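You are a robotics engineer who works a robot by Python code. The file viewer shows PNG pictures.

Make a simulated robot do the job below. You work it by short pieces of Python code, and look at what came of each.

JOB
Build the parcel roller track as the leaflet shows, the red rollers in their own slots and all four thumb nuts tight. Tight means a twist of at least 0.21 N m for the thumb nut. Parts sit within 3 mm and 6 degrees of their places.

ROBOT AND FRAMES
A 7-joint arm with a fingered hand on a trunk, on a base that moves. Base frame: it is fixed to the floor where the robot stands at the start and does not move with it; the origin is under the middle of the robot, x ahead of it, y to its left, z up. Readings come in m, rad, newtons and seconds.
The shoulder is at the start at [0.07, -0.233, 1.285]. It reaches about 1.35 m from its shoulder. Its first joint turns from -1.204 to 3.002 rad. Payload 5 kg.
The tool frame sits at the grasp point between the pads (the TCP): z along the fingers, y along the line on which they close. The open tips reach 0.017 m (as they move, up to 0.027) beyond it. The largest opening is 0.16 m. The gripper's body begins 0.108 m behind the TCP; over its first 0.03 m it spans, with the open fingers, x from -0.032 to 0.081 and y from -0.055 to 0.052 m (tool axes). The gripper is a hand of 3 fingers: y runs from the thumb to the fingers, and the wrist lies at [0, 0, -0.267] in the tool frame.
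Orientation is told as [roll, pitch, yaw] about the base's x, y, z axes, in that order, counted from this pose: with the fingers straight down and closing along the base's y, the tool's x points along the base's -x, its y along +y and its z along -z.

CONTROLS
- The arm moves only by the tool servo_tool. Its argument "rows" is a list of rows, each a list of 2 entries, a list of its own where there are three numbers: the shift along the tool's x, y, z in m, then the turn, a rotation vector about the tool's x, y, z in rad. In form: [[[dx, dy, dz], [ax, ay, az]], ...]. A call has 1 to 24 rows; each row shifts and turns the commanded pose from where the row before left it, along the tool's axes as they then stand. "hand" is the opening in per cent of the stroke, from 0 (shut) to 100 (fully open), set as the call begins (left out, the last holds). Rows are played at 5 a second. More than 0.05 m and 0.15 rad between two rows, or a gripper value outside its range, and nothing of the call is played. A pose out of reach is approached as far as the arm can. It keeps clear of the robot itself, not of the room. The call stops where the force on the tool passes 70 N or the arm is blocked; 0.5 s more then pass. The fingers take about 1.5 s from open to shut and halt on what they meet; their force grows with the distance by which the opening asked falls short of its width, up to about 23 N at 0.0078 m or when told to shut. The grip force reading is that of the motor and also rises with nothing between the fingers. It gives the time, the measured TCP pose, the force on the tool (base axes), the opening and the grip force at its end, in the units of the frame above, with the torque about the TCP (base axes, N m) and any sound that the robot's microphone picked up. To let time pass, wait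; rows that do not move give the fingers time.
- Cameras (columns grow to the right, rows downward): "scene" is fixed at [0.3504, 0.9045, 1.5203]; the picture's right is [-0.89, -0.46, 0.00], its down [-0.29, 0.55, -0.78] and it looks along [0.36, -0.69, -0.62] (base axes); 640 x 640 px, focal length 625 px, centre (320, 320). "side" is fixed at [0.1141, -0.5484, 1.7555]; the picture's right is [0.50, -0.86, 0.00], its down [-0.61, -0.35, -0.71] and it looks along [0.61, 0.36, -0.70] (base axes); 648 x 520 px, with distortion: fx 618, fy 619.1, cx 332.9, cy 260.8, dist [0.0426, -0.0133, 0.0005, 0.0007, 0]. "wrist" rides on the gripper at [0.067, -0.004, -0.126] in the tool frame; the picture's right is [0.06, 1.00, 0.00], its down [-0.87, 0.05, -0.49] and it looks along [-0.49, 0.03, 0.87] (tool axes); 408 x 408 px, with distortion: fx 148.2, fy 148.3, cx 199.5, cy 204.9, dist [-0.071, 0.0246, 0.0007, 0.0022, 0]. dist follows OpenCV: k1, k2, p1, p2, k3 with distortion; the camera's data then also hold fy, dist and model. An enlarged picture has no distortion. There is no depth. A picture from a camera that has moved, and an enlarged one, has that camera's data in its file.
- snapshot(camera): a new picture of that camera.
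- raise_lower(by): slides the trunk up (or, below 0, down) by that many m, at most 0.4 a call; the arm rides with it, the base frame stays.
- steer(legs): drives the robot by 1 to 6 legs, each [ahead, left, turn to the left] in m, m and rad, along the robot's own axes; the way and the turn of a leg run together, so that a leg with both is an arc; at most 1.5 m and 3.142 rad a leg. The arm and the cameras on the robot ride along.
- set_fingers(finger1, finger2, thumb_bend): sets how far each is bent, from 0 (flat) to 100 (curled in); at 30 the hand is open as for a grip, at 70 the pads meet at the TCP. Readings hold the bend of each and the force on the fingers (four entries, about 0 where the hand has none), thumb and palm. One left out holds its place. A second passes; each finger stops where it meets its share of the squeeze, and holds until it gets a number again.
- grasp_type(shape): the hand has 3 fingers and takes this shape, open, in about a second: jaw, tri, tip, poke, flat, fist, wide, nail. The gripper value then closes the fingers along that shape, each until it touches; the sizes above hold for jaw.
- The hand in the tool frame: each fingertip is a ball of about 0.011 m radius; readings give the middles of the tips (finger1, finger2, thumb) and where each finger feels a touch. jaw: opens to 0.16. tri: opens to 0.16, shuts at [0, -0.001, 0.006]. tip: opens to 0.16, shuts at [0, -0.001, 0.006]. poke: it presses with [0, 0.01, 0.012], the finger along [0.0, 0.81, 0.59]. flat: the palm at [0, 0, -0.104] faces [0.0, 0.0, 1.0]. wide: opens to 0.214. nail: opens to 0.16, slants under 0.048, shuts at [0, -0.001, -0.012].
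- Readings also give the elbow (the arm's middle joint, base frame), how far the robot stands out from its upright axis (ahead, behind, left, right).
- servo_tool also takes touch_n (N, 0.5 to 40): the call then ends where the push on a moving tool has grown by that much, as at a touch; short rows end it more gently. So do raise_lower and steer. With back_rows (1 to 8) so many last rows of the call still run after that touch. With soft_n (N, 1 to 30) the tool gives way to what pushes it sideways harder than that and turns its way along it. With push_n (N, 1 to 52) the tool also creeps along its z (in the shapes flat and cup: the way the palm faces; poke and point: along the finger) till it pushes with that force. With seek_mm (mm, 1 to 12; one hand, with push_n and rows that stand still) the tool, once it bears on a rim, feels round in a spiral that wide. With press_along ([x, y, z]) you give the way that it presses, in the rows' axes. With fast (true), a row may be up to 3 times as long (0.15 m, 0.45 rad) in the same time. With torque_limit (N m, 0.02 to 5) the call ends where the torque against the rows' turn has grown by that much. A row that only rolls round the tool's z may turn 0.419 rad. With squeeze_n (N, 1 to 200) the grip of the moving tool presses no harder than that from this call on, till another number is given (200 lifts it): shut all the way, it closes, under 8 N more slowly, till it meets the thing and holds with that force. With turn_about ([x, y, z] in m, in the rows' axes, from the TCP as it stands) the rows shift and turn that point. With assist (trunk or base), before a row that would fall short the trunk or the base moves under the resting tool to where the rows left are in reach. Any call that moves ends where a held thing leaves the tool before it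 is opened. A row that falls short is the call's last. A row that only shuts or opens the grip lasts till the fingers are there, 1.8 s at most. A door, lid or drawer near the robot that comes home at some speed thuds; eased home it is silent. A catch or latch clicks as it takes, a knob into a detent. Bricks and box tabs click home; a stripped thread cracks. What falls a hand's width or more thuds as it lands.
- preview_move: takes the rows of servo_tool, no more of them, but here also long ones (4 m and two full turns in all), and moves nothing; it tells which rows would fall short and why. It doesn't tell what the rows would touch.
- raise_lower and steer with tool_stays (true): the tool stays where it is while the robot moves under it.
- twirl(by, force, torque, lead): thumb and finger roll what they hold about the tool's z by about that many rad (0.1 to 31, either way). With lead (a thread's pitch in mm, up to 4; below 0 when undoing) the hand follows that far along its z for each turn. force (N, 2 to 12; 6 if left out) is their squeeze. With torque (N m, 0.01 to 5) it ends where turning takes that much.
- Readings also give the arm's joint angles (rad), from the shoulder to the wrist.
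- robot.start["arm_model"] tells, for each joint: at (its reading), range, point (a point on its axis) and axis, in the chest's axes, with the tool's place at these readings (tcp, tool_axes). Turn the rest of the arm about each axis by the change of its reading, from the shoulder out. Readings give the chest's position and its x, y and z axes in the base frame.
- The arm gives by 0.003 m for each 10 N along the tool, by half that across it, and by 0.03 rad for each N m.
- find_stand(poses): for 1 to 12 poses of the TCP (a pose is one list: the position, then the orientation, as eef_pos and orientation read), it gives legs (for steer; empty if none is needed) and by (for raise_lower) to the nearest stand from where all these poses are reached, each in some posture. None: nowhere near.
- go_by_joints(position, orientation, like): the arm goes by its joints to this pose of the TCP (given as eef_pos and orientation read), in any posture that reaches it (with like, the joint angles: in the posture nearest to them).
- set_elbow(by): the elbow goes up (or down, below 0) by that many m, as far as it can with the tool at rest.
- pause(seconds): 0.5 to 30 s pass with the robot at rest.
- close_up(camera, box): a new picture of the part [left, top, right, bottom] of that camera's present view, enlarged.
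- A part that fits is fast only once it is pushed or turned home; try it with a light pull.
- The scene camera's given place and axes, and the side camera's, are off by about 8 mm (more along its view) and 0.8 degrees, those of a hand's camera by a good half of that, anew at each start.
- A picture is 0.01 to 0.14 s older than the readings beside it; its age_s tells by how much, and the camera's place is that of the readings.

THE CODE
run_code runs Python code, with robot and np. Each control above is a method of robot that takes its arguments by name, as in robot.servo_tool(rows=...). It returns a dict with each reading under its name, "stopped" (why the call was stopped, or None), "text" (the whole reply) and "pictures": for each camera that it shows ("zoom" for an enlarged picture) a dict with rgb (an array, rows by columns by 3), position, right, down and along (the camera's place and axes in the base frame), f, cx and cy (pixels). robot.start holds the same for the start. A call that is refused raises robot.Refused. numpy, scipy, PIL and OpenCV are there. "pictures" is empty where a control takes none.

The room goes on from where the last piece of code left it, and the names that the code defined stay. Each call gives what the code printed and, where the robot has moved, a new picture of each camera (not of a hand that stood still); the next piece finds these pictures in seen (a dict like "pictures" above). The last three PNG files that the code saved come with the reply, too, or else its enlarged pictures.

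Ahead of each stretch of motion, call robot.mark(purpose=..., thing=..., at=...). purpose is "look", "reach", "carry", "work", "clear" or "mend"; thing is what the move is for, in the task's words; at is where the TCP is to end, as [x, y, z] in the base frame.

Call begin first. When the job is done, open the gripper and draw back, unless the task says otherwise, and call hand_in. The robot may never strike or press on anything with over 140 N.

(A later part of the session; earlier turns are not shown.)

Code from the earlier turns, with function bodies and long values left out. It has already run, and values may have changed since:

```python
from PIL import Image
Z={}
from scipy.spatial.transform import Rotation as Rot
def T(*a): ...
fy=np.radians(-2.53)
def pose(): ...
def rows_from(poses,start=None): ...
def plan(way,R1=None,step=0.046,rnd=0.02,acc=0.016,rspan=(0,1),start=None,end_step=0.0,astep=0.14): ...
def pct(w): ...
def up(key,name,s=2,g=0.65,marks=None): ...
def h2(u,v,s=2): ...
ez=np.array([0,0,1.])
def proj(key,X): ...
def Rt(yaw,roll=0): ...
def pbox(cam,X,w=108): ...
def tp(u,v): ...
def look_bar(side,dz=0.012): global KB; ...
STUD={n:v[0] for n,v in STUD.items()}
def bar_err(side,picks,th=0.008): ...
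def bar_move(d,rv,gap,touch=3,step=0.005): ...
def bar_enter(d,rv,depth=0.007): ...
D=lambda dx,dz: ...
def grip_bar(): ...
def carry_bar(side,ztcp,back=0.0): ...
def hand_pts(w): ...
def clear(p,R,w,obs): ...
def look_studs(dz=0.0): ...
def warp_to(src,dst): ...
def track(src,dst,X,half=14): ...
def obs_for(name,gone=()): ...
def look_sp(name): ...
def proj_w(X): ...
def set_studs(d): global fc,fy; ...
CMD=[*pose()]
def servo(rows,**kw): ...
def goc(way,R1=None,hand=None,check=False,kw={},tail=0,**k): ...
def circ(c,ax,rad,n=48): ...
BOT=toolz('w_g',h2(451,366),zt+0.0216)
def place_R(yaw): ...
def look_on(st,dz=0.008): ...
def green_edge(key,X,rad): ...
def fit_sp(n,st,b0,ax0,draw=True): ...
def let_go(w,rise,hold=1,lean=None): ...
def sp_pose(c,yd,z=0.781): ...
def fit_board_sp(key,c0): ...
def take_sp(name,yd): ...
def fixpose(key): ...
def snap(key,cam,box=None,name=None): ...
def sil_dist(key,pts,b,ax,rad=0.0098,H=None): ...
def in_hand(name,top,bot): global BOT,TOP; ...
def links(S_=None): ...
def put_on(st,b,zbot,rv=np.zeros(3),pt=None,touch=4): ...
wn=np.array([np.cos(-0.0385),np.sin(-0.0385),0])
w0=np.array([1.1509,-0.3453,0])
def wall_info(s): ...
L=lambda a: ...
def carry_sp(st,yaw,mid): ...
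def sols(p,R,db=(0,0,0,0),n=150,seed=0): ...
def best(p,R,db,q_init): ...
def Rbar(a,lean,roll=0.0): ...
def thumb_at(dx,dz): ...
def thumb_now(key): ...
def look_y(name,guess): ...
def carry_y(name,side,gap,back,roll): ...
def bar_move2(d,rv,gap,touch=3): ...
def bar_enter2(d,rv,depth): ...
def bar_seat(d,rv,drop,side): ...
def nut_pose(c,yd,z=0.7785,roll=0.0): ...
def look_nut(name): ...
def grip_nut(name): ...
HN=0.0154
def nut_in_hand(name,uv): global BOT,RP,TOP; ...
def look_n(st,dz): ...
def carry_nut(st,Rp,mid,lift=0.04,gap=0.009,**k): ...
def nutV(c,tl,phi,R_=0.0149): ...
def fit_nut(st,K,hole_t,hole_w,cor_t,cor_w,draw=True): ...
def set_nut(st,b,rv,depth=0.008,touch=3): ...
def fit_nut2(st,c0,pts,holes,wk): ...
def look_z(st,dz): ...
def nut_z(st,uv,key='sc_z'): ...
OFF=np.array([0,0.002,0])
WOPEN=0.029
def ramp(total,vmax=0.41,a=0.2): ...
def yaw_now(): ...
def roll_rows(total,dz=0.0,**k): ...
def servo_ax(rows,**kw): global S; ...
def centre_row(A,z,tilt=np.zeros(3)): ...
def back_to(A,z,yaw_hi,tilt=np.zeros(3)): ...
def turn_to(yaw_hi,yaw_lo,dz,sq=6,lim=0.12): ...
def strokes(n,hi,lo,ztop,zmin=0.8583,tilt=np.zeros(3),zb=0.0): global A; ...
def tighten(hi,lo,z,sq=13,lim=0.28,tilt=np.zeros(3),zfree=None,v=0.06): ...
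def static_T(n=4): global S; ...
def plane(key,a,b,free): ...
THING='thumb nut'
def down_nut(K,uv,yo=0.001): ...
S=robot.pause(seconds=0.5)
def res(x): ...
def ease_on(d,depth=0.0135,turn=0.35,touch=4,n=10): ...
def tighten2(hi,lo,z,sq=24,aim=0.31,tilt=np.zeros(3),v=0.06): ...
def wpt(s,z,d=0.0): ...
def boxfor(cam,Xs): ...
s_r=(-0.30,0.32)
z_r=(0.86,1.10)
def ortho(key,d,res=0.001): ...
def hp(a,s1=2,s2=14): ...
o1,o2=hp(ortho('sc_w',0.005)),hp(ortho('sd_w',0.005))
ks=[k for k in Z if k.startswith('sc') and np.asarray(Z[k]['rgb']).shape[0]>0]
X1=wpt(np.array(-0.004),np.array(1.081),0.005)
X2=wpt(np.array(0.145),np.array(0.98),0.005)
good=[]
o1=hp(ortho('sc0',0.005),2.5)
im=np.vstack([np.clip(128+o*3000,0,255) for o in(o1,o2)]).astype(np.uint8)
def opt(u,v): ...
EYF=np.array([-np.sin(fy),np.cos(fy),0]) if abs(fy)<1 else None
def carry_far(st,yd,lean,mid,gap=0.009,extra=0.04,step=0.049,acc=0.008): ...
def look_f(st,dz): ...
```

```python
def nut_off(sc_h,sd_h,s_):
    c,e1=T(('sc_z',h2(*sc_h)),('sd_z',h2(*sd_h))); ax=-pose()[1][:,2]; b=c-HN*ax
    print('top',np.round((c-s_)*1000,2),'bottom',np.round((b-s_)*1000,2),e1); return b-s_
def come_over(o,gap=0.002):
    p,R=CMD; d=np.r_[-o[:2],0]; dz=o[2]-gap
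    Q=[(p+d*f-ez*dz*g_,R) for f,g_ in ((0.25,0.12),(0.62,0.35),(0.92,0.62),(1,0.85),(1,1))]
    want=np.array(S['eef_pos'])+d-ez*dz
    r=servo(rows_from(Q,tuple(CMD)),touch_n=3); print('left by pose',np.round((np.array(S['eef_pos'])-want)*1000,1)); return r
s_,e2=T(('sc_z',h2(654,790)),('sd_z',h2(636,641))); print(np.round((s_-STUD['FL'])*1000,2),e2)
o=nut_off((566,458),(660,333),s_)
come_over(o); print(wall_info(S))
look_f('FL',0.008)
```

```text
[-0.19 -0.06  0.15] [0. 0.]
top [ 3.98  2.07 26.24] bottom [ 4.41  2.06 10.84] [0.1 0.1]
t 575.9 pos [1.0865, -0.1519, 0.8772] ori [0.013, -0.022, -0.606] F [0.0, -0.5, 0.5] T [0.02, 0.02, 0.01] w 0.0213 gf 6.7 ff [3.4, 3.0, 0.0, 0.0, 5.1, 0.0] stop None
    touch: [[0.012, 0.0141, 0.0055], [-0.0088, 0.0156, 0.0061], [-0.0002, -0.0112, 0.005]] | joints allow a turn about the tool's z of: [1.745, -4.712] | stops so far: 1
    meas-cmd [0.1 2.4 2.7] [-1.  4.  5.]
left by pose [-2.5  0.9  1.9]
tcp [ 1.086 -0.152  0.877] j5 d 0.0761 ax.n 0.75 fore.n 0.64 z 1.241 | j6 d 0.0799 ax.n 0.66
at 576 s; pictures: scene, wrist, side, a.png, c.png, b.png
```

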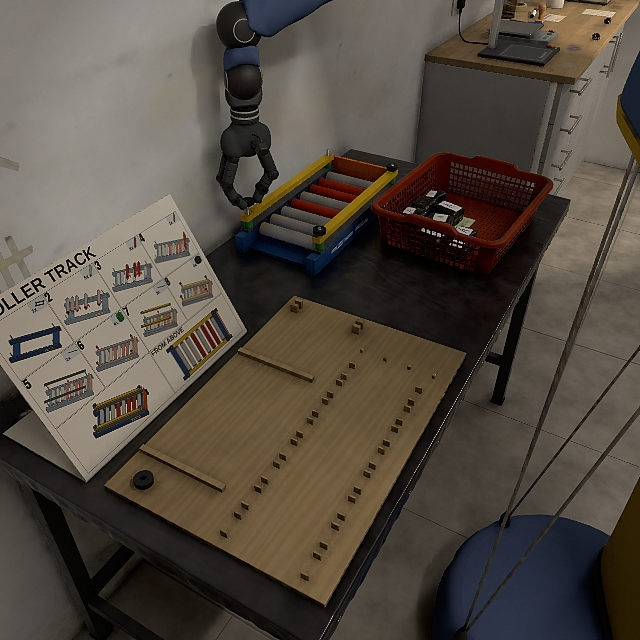

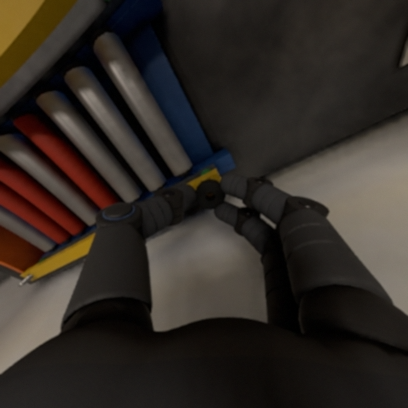

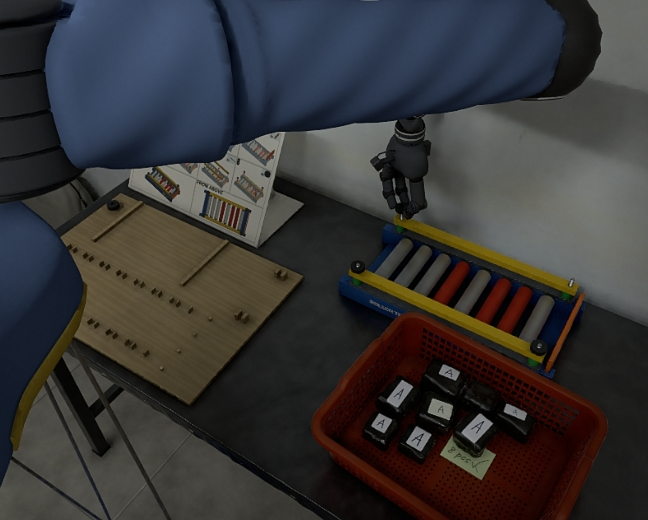

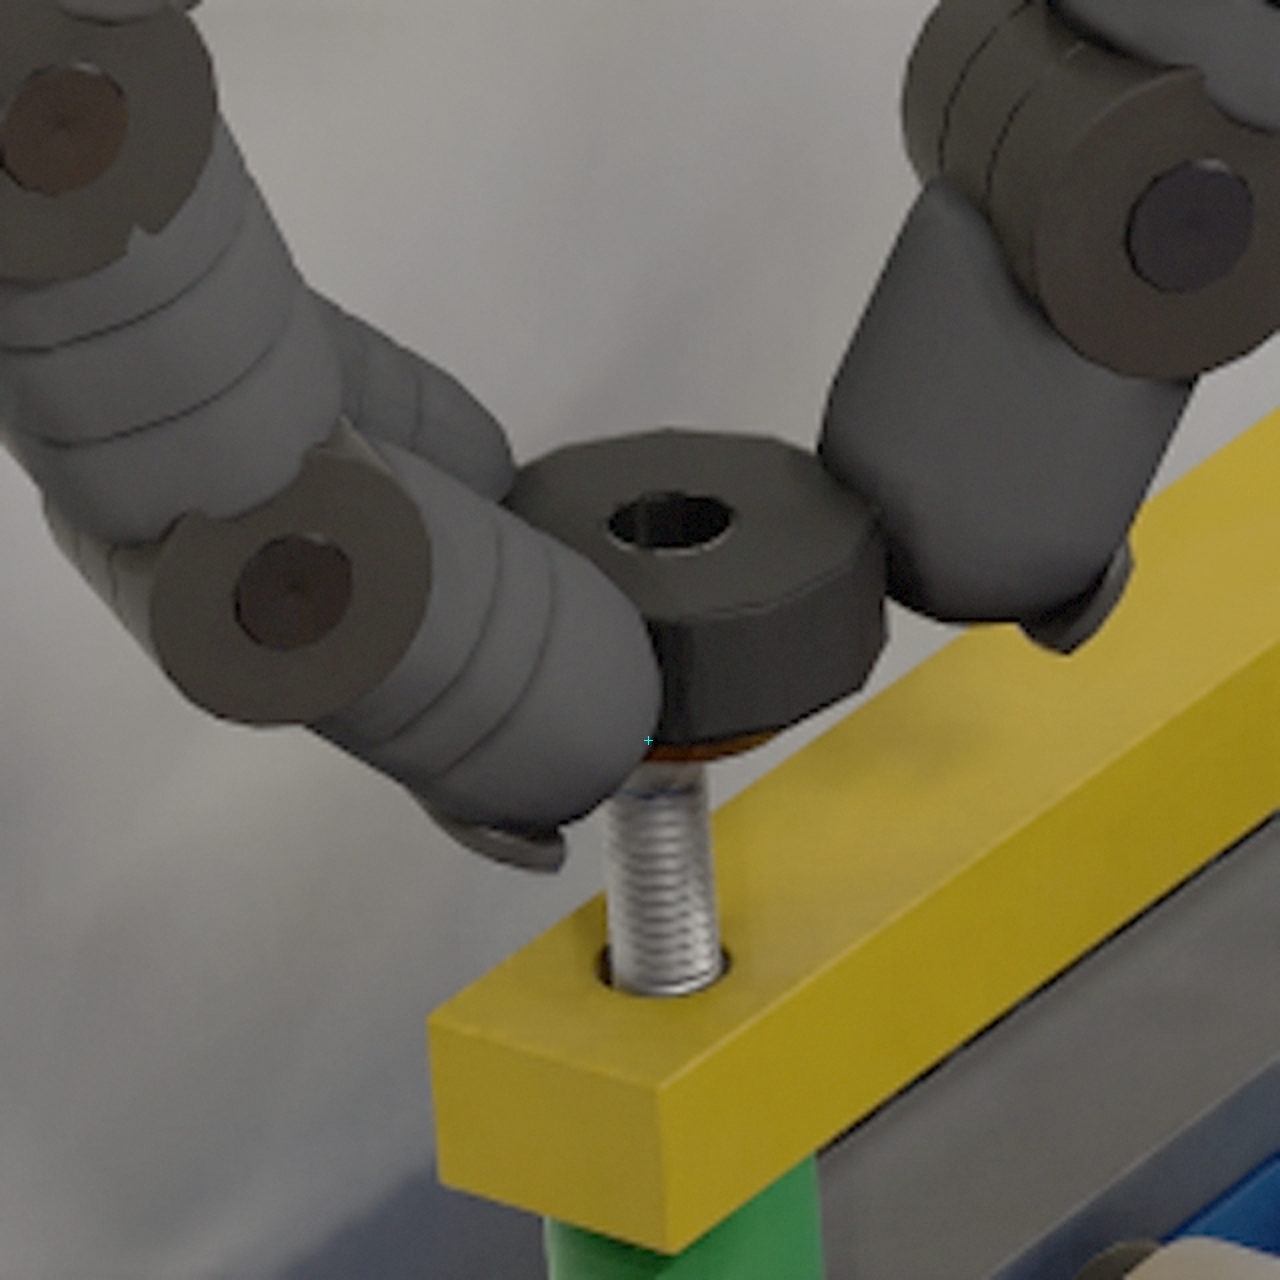

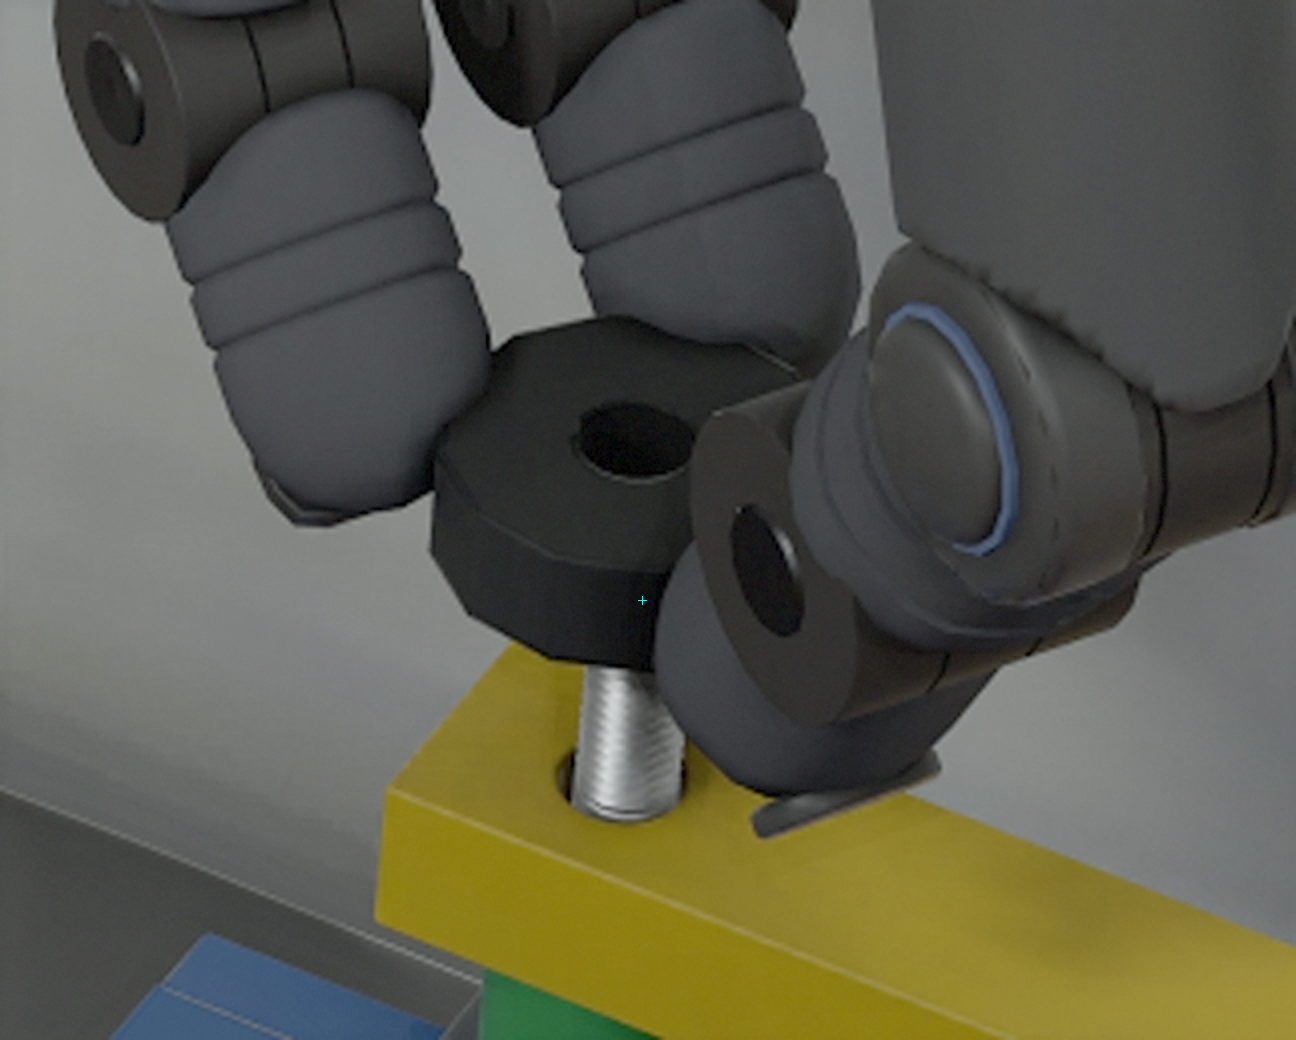

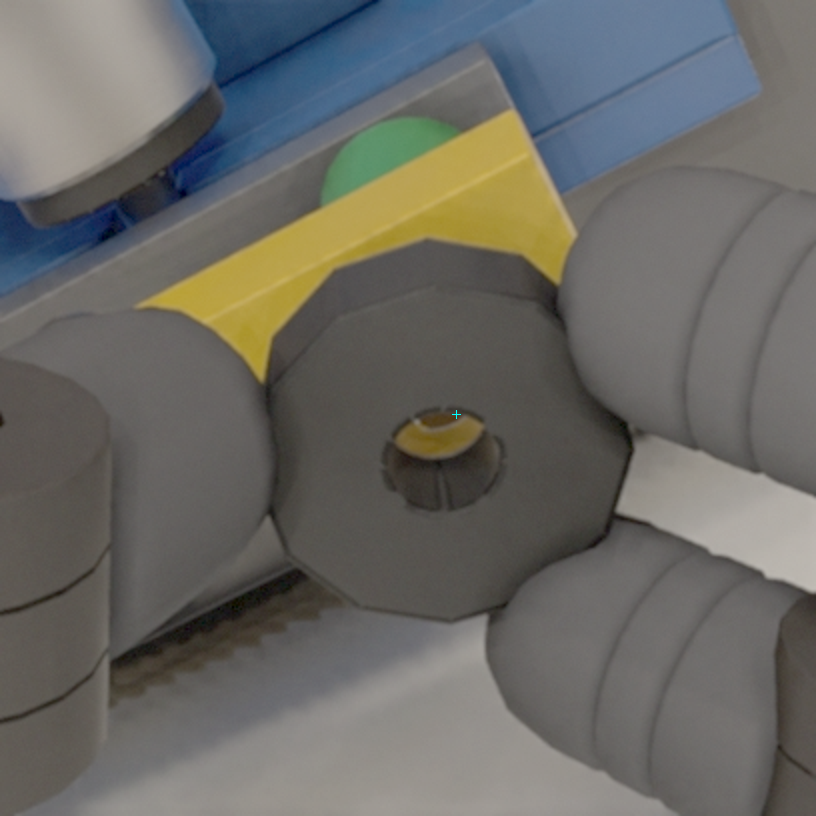

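```python
o=nut_off((671,522),(638,441),s_)
S=robot.pause(seconds=0.5); print(S['eef_pos'],CMD[0],S['chest position'])
```

```text
top [-3.3   0.17 18.02] bottom [-2.91  0.15  2.63] [0. 0.]
[1.0866, -0.1518, 0.8773] [ 1.0864 -0.1543  0.8745] [0.1852, 0.054, 1.5376]
at 576 s; pictures: scene, wrist, side
```

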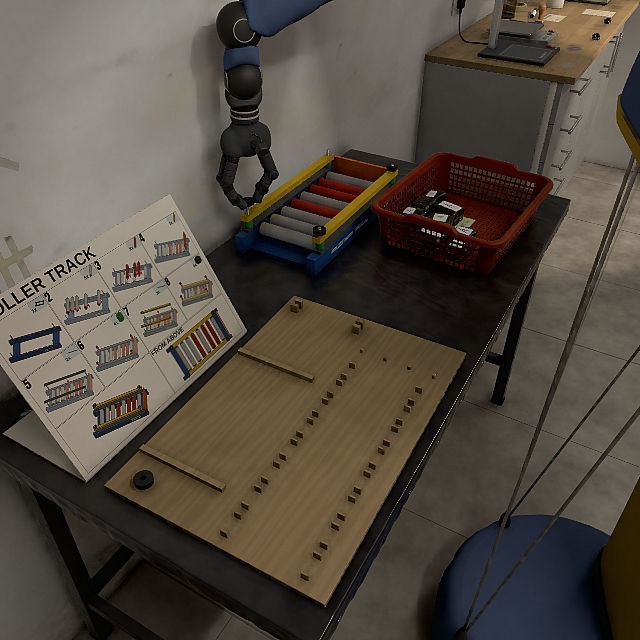

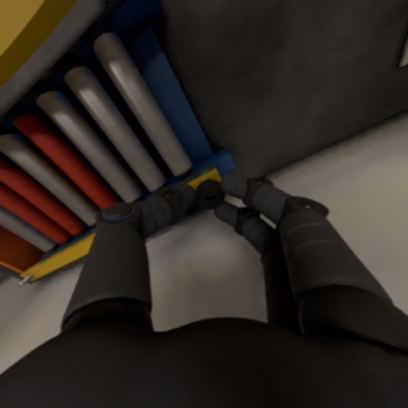

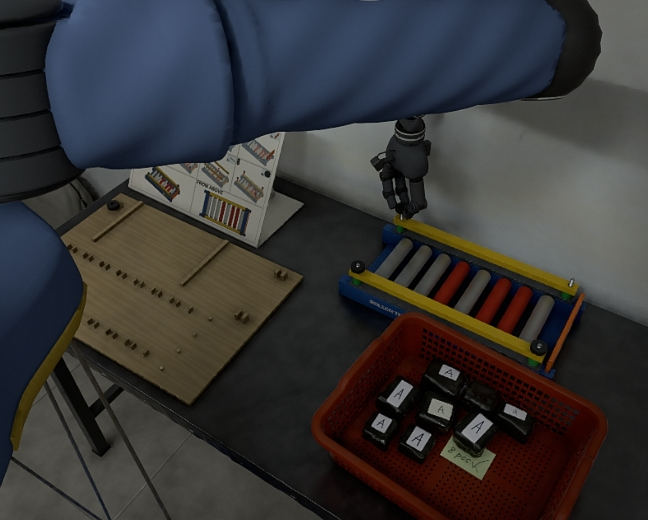

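```python
r=ease_on([0.0022,-0.0002],depth=0.0165,turn=0.3,touch=3.5,n=12); print(wall_info(S))
look_f('FL',0.004)
```

```text
t 579.3 pos [1.0883, -0.1526, 0.8594] ori [0.025, -0.018, -0.909] F [0.6, 0.7, 1.2] Tz 0.04 w 0.021 ff [3.4, 2.6] 3.2 stop None []
tcp [ 1.088 -0.153  0.859] j5 d 0.0742 ax.n 0.72 fore.n 0.65 z 1.223 | j6 d 0.0793 ax.n 0.69
at 579 s; pictures: scene, wrist, side, a.png, c.png, b.png
```

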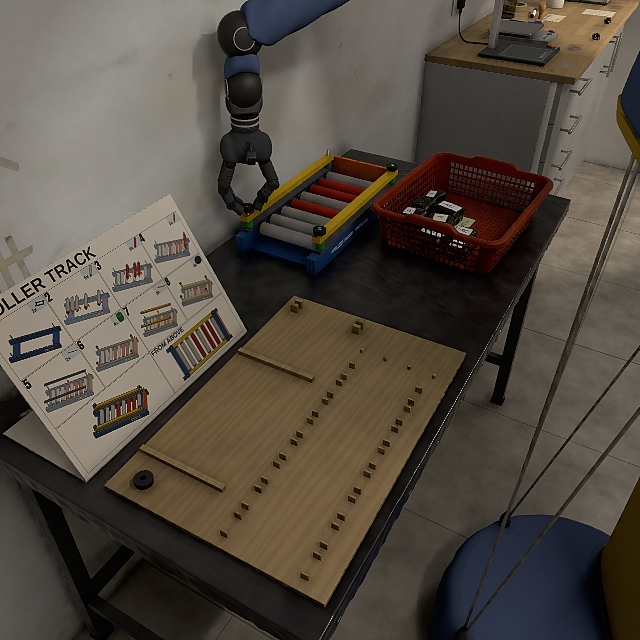

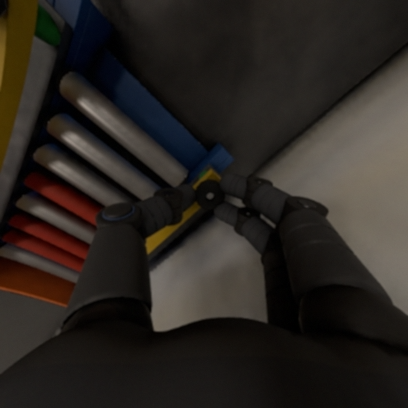

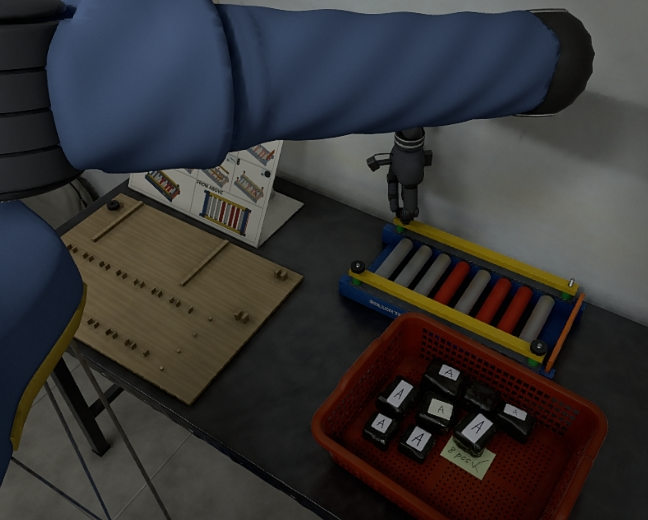

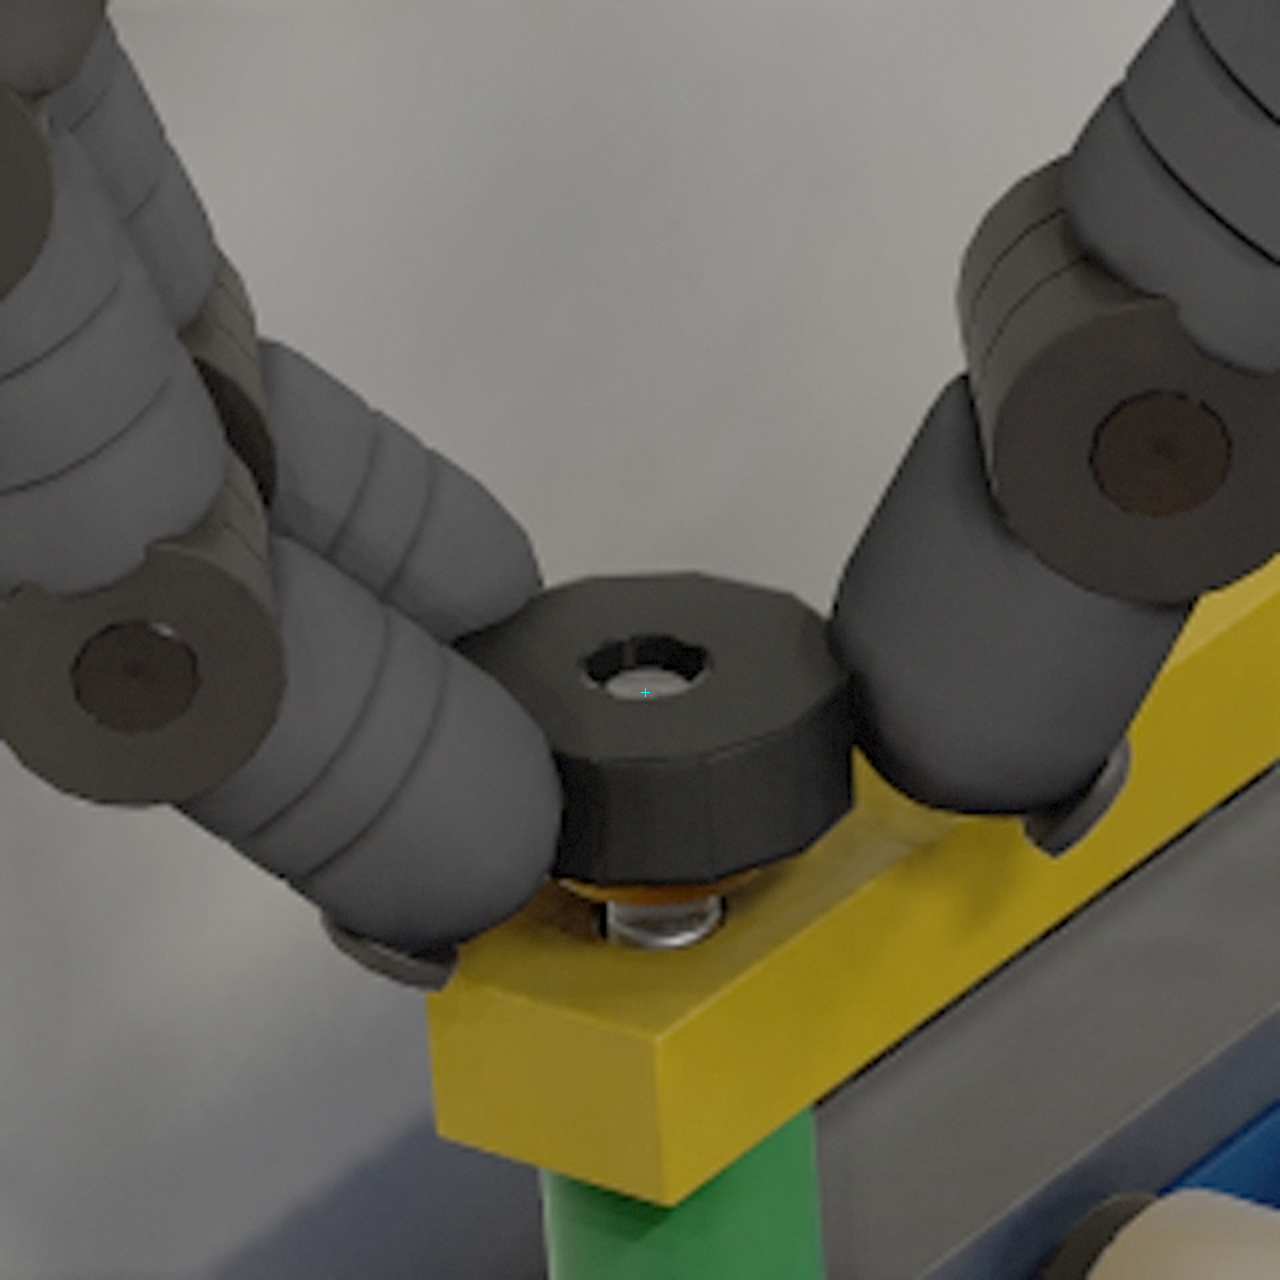

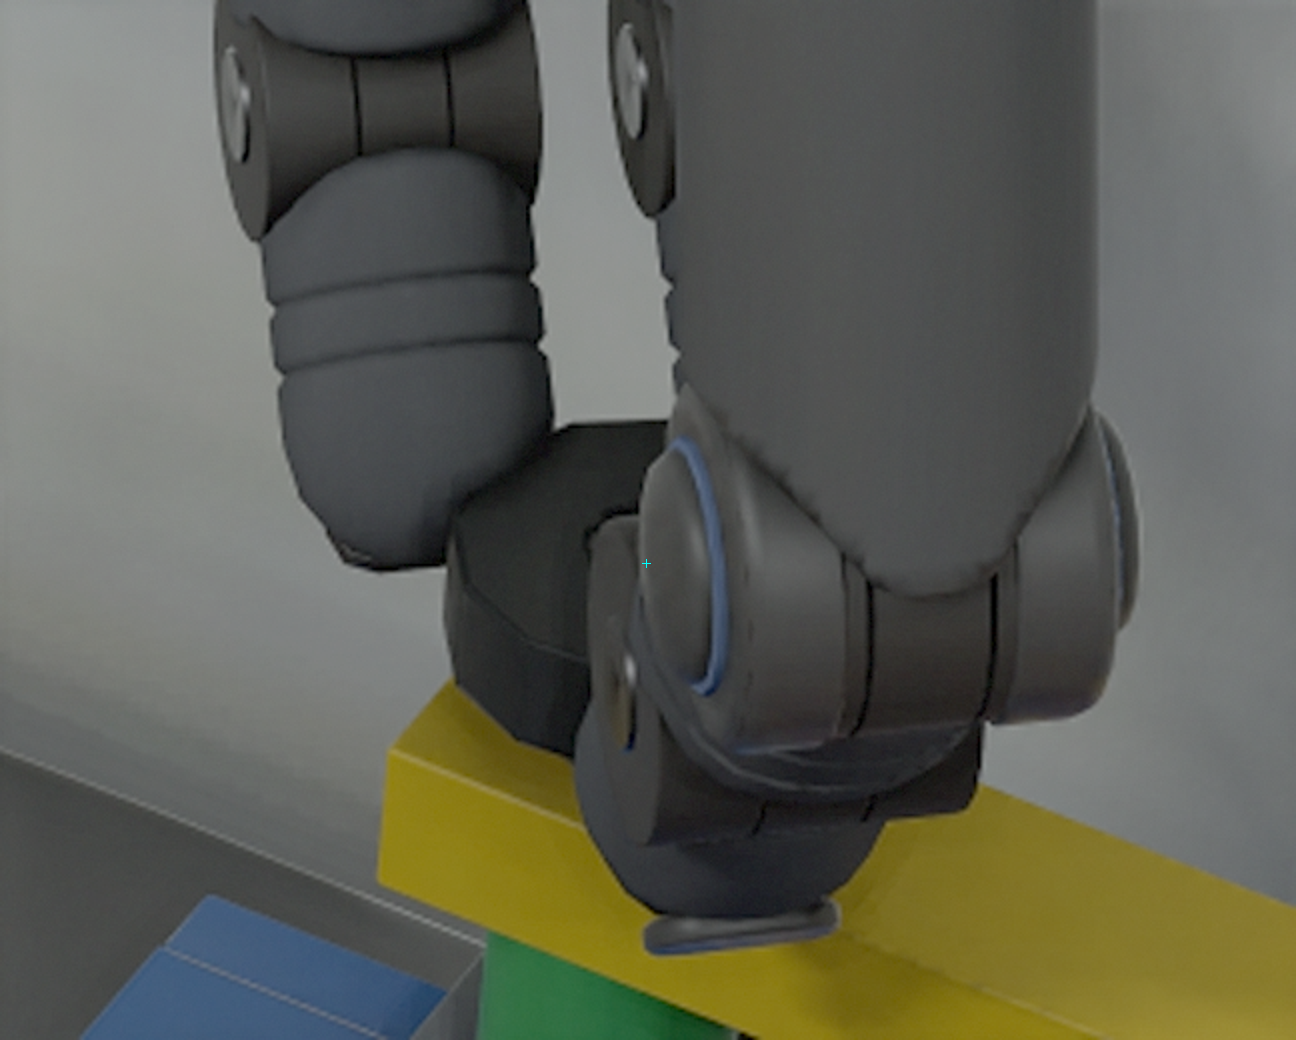

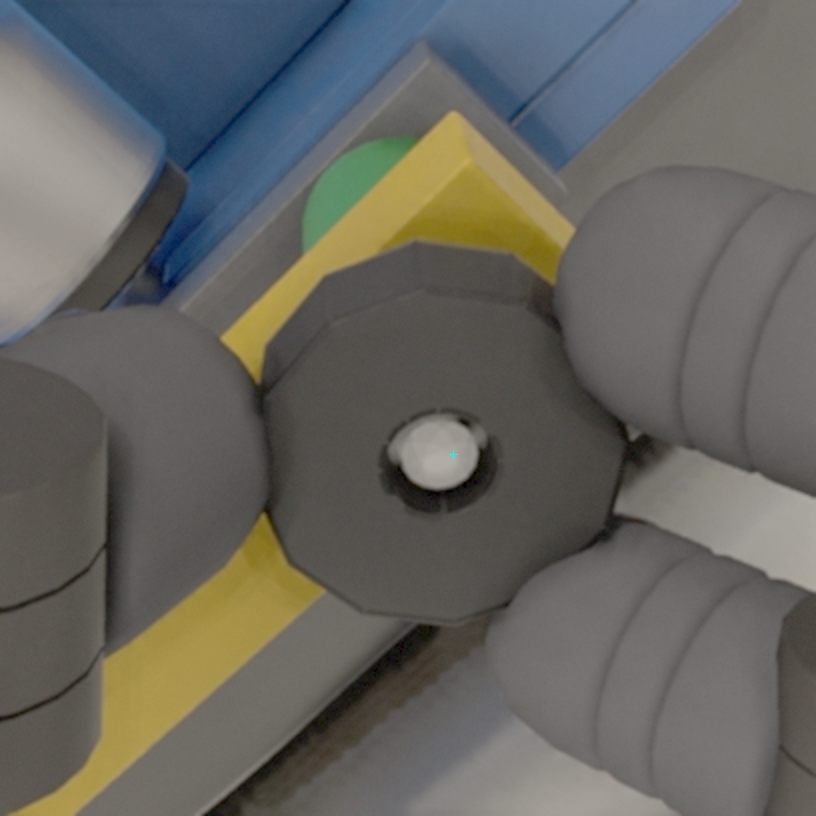

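```python
def back_to(A,z,yaw_hi,tilt=np.zeros(3)):
    return servo_ax([centre_row(A,z,tilt)]+roll_rows(-(yaw_hi-yaw_now())),hand=pct(WOPEN),**({'torque_limit':0.25} if S['wrist_torque'][2]<0.12 else {}))
TILT=-0.026*EYF
a0=(CMD[0]+CMD[1]@OFF)[:2]; A=(CMD[0]+CMD[1]@np.array([0,0.0032,0]))[:2]; print(a0,A,CMD[0],np.round((np.array(S['eef_pos'])-CMD[0])*1000,1))
HI,LO=np.radians(52),np.radians(-122)
robot.mark(purpose='work',thing=THING,at=[float(STUD['FL'][0]),float(STUD['FL'][1]),0.857])
r=servo_ax([centre_row((a0+A)/2,CMD[0][2]+0.0005,TILT)]+roll_rows(yaw_now()-LO,0.0002),torque_limit=0.12); print(wall_info(S))
if not r['stopped']:
    r,ztop=strokes(2,HI,LO,0.8572,tilt=TILT,zb=-0.0007); print(A,ztop,wall_info(S))
look_z('FL',0.0)
```

```text
[ 1.0897 -0.1528] [ 1.0907 -0.1521] [ 1.0882 -0.1541  0.858 ] [0.1 1.5 1.4]
t 580.9 pos [1.0895, -0.149, 0.8608] ori [0.02, 0.01, -2.131] F [-3.8, 0.2, 0.0] Tz 0.02 w 0.0196 ff [3.2, 2.2] 6.7 stop None []
tcp [ 1.09  -0.149  0.861] j5 d 0.0645 ax.n 0.66 fore.n 0.70 z 1.224 | j6 d 0.0754 ax.n 0.74
t 584.0 pos [1.0933, -0.1523, 0.8613] ori [-0.022, -0.015, 0.916] F [0.1, 0.0, 0.2] Tz -0.01 w 0.0308 ff [0.0, 0.0] 0.0 stop None []
t 587.4 pos [1.0898, -0.149, 0.86] ori [0.015, 0.013, -2.13] F [-1.5, 5.7, 2.1] Tz 0.03 w 0.0199 ff [4.1, 0.6] 6.7 stop None []
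t 591.3 pos [1.0897, -0.151, 0.86] ori [-0.018, -0.012, 0.908] F [-0.3, -0.5, -0.4] Tz 0.0 w 0.0288 ff [0.0, 0.0] 0.0 stop None []
t 594.3 pos [1.0906, -0.1482, 0.8594] ori [0.02, 0.014, -2.128] F [-0.5, 2.8, 0.3] Tz 0.03 w 0.0208 ff [3.8, 1.5] 5.7 stop None []
[ 1.0898 -0.1513] 0.8559916666666667 tcp [ 1.091 -0.148  0.859] j5 d 0.0635 ax.n 0.66 fore.n 0.71 z 1.220 | j6 d 0.0747 ax.n 0.74
at 594 s; pictures: scene, wrist, side, a.png, b.png
```

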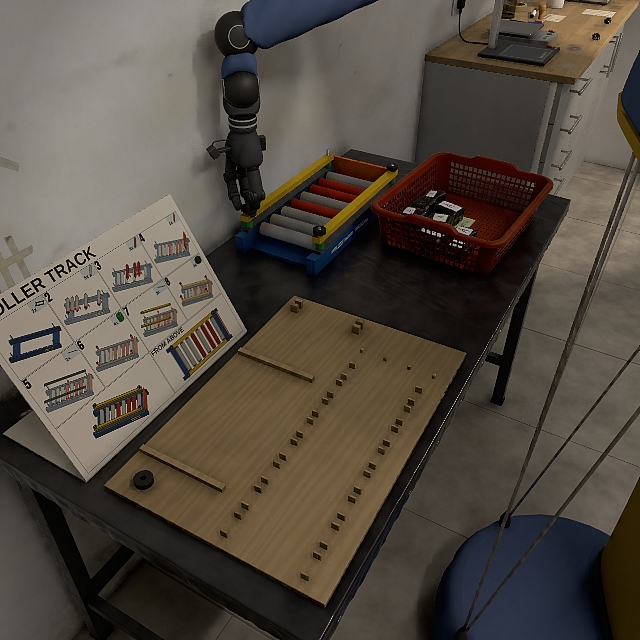

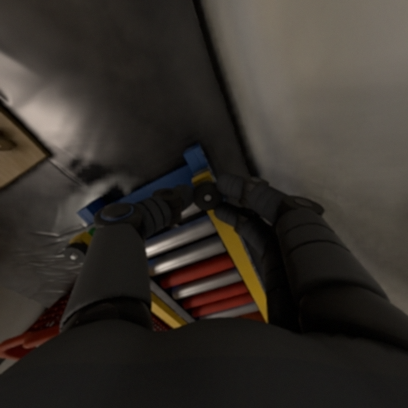

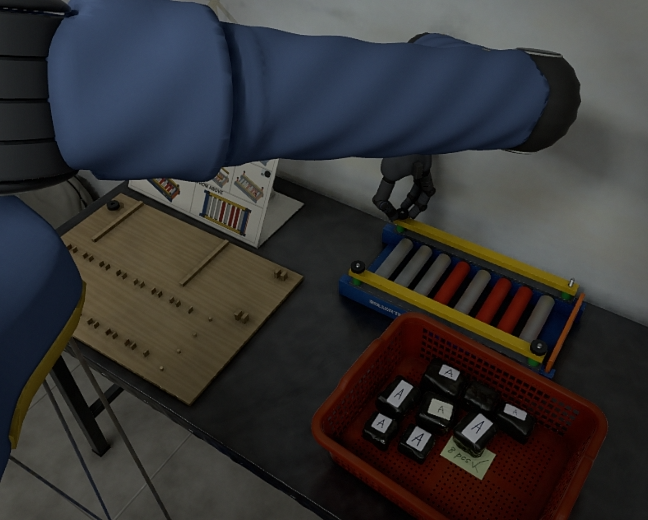

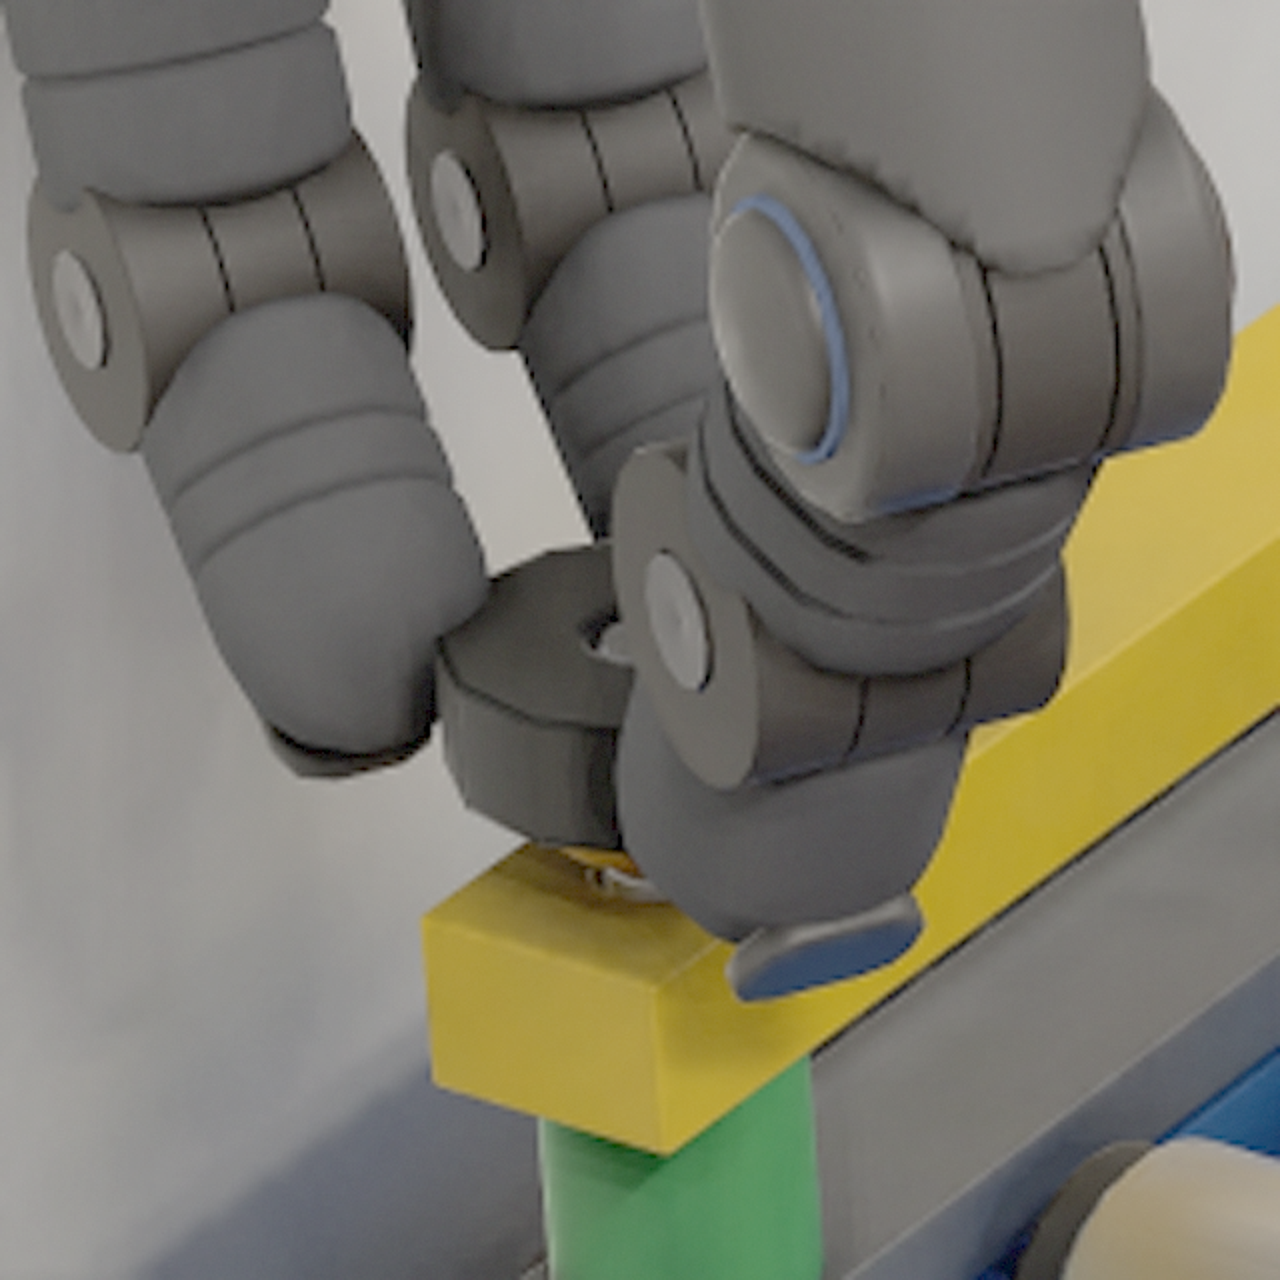

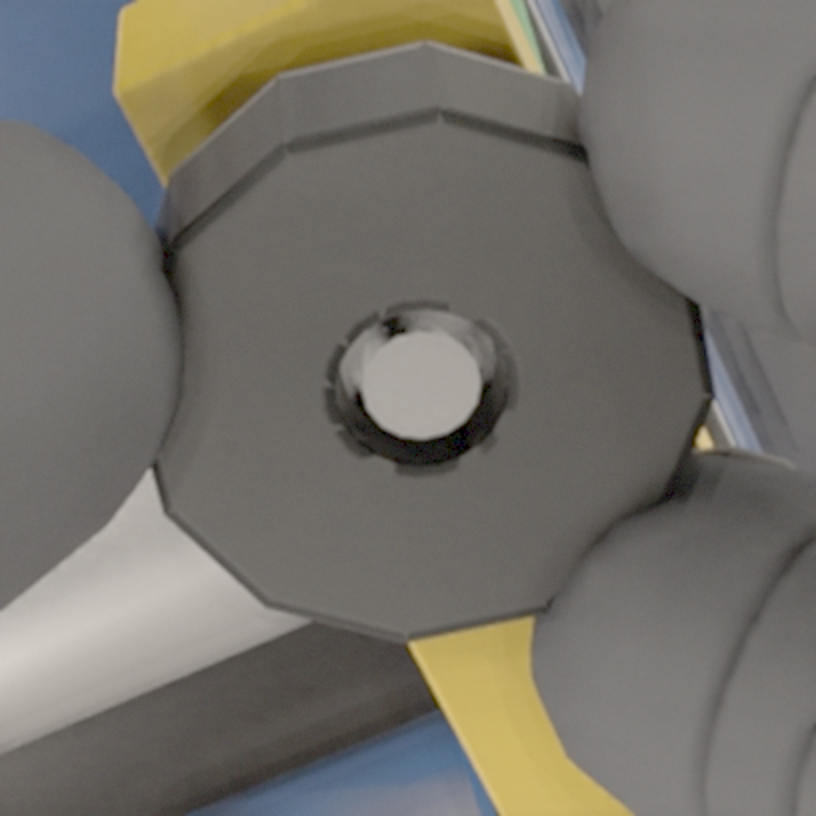

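```python
TILT=-0.036*EYF
r,ztop=strokes(4,HI,LO,0.8565,tilt=TILT,zb=-0.0007); print(A,ztop,wall_info(S))
if not r['stopped'] and float(wall_info(S).split('j5 d ')[1][:6])>0.063:
    r,ztop=strokes(5,HI,LO,ztop,tilt=TILT,zb=-0.0007); print(A,ztop,wall_info(S))
print(np.degrees(yaw_now()),S['touch'])
look_z('FL',-0.002)
```

```text
t 597.6 pos [1.0917, -0.1514, 0.8594] ori [-0.032, -0.018, 0.915] F [-0.1, -0.1, 0.1] Tz 0.0 w 0.0287 ff [0.0, 0.1] 0.0 stop None []
t 600.4 pos [1.0889, -0.1482, 0.8595] ori [0.032, 0.016, -2.133] F [1.6, -0.2, 3.4] Tz 0.05 w 0.0203 ff [3.8, 3.0] 5.2 stop None []
t 603.5 pos [1.0915, -0.1503, 0.8582] ori [-0.029, -0.023, 0.913] F [-0.3, 0.1, 0.3] Tz 0.0 w 0.0291 ff [0.1, 0.0] 0.1 stop None []
t 606.6 pos [1.0886, -0.1488, 0.859] ori [0.03, 0.016, -2.136] F [-2.2, -0.1, 0.5] Tz 0.04 w 0.0197 ff [2.6, 3.0] 4.8 stop None []
t 609.8 pos [1.0911, -0.15, 0.8595] ori [-0.029, -0.021, 0.91] F [-0.2, -1.2, -0.2] Tz 0.01 w 0.0278 ff [0.1, 0.1] 0.1 stop None []
t 613.1 pos [1.0886, -0.1474, 0.8595] ori [0.031, 0.016, -2.133] F [-1.3, -0.4, 0.9] Tz -0.04 w 0.0179 ff [3.6, 4.1] 7.1 stop None []
t 616.2 pos [1.0919, -0.1502, 0.8596] ori [-0.031, -0.022, 0.912] F [-0.2, 0.0, -1.0] Tz -0.01 w 0.0297 ff [0.0, 0.1] 0.0 stop None []
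t 619.5 pos [1.0889, -0.1479, 0.8586] ori [0.028, 0.018, -2.136] F [1.0, 1.3, -0.4] Tz 0.03 w 0.0192 ff [4.1, 2.7] 5.2 stop None []
[ 1.0894 -0.1509] 0.8540833333333335 tcp [ 1.089 -0.148  0.859] j5 d 0.0681 ax.n 0.66 fore.n 0.70 z 1.221 | j6 d 0.0795 ax.n 0.74
t 622.6 pos [1.0909, -0.1508, 0.8605] ori [-0.029, -0.021, 0.915] F [-0.6, 0.1, -0.6] Tz 0.01 w 0.0282 ff [0.1, 0.0] 0.1 stop None []
t 625.9 pos [1.0888, -0.1484, 0.8598] ori [0.029, 0.016, -2.134] F [0.7, 1.3, 1.5] Tz 0.07 w 0.0196 ff [3.8, 3.6] 5.4 stop None []
t 629.0 pos [1.0928, -0.1515, 0.859] ori [-0.026, -0.022, 0.913] F [0.1, 0.0, 1.2] Tz -0.01 w 0.0281 ff [0.0, 0.0] 0.0 stop None []
t 631.8 pos [1.0881, -0.1469, 0.86] ori [0.03, 0.012, -2.132] F [-1.2, -0.6, 3.4] Tz 0.01 w 0.0191 ff [2.9, 3.5] 6.1 stop None []
t 634.9 pos [1.0917, -0.1511, 0.8611] ori [-0.027, -0.023, 0.91] F [-0.2, -0.7, 0.7] Tz 0.01 w 0.0286 ff [0.0, 0.0] 0.0 stop None []
t 638.1 pos [1.0885, -0.1471, 0.8614] ori [0.031, 0.021, -2.134] F [1.6, 0.8, 7.2] Tz 0.09 w 0.0184 ff [3.6, 4.8] 3.7 stop None []
t 642.6 pos [1.0921, -0.1526, 0.8597] ori [-0.029, -0.023, 0.909] F [-0.4, -0.5, -0.2] Tz 0.01 w 0.0288 ff [0.0, 0.0] 0.0 stop None []
t 646.0 pos [1.0909, -0.148, 0.8631] ori [0.033, 0.019, -2.133] F [-2.1, 0.5, 6.7] Tz 0.15 w 0.0189 ff [3.3, 2.7] 6.2 stop None []
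t 650.1 pos [1.0925, -0.1508, 0.8584] ori [-0.026, -0.024, 0.913] F [-0.9, 0.6, 0.1] Tz 0.02 w 0.0294 ff [0.0, 0.1] 0.1 stop None []
t 652.9 pos [1.0886, -0.1519, 0.8612] ori [0.013, -0.024, -0.537] F [-3.4, -0.3, 1.5] Tz 0.06 w 0.0186 ff [4.6, 2.5] 5.1 stop stopped in row 7: the torque grew by the amount asked; the commanded pose is now the measured one []
[ 1.0894 -0.1504] 0.8513793404235248 tcp [ 1.089 -0.152  0.861] j5 d 0.0721 ax.n 0.71 fore.n 0.66 z 1.223 | j6 d 0.0781 ax.n 0.70
-30.74995802496885 [[0.009, 0.0131, 0.0086], [-0.0111, 0.0124, 0.0089], [0.0029, -0.012, 0.0087]]
at 653 s; pictures: scene, wrist, side, a.png, b.png
```

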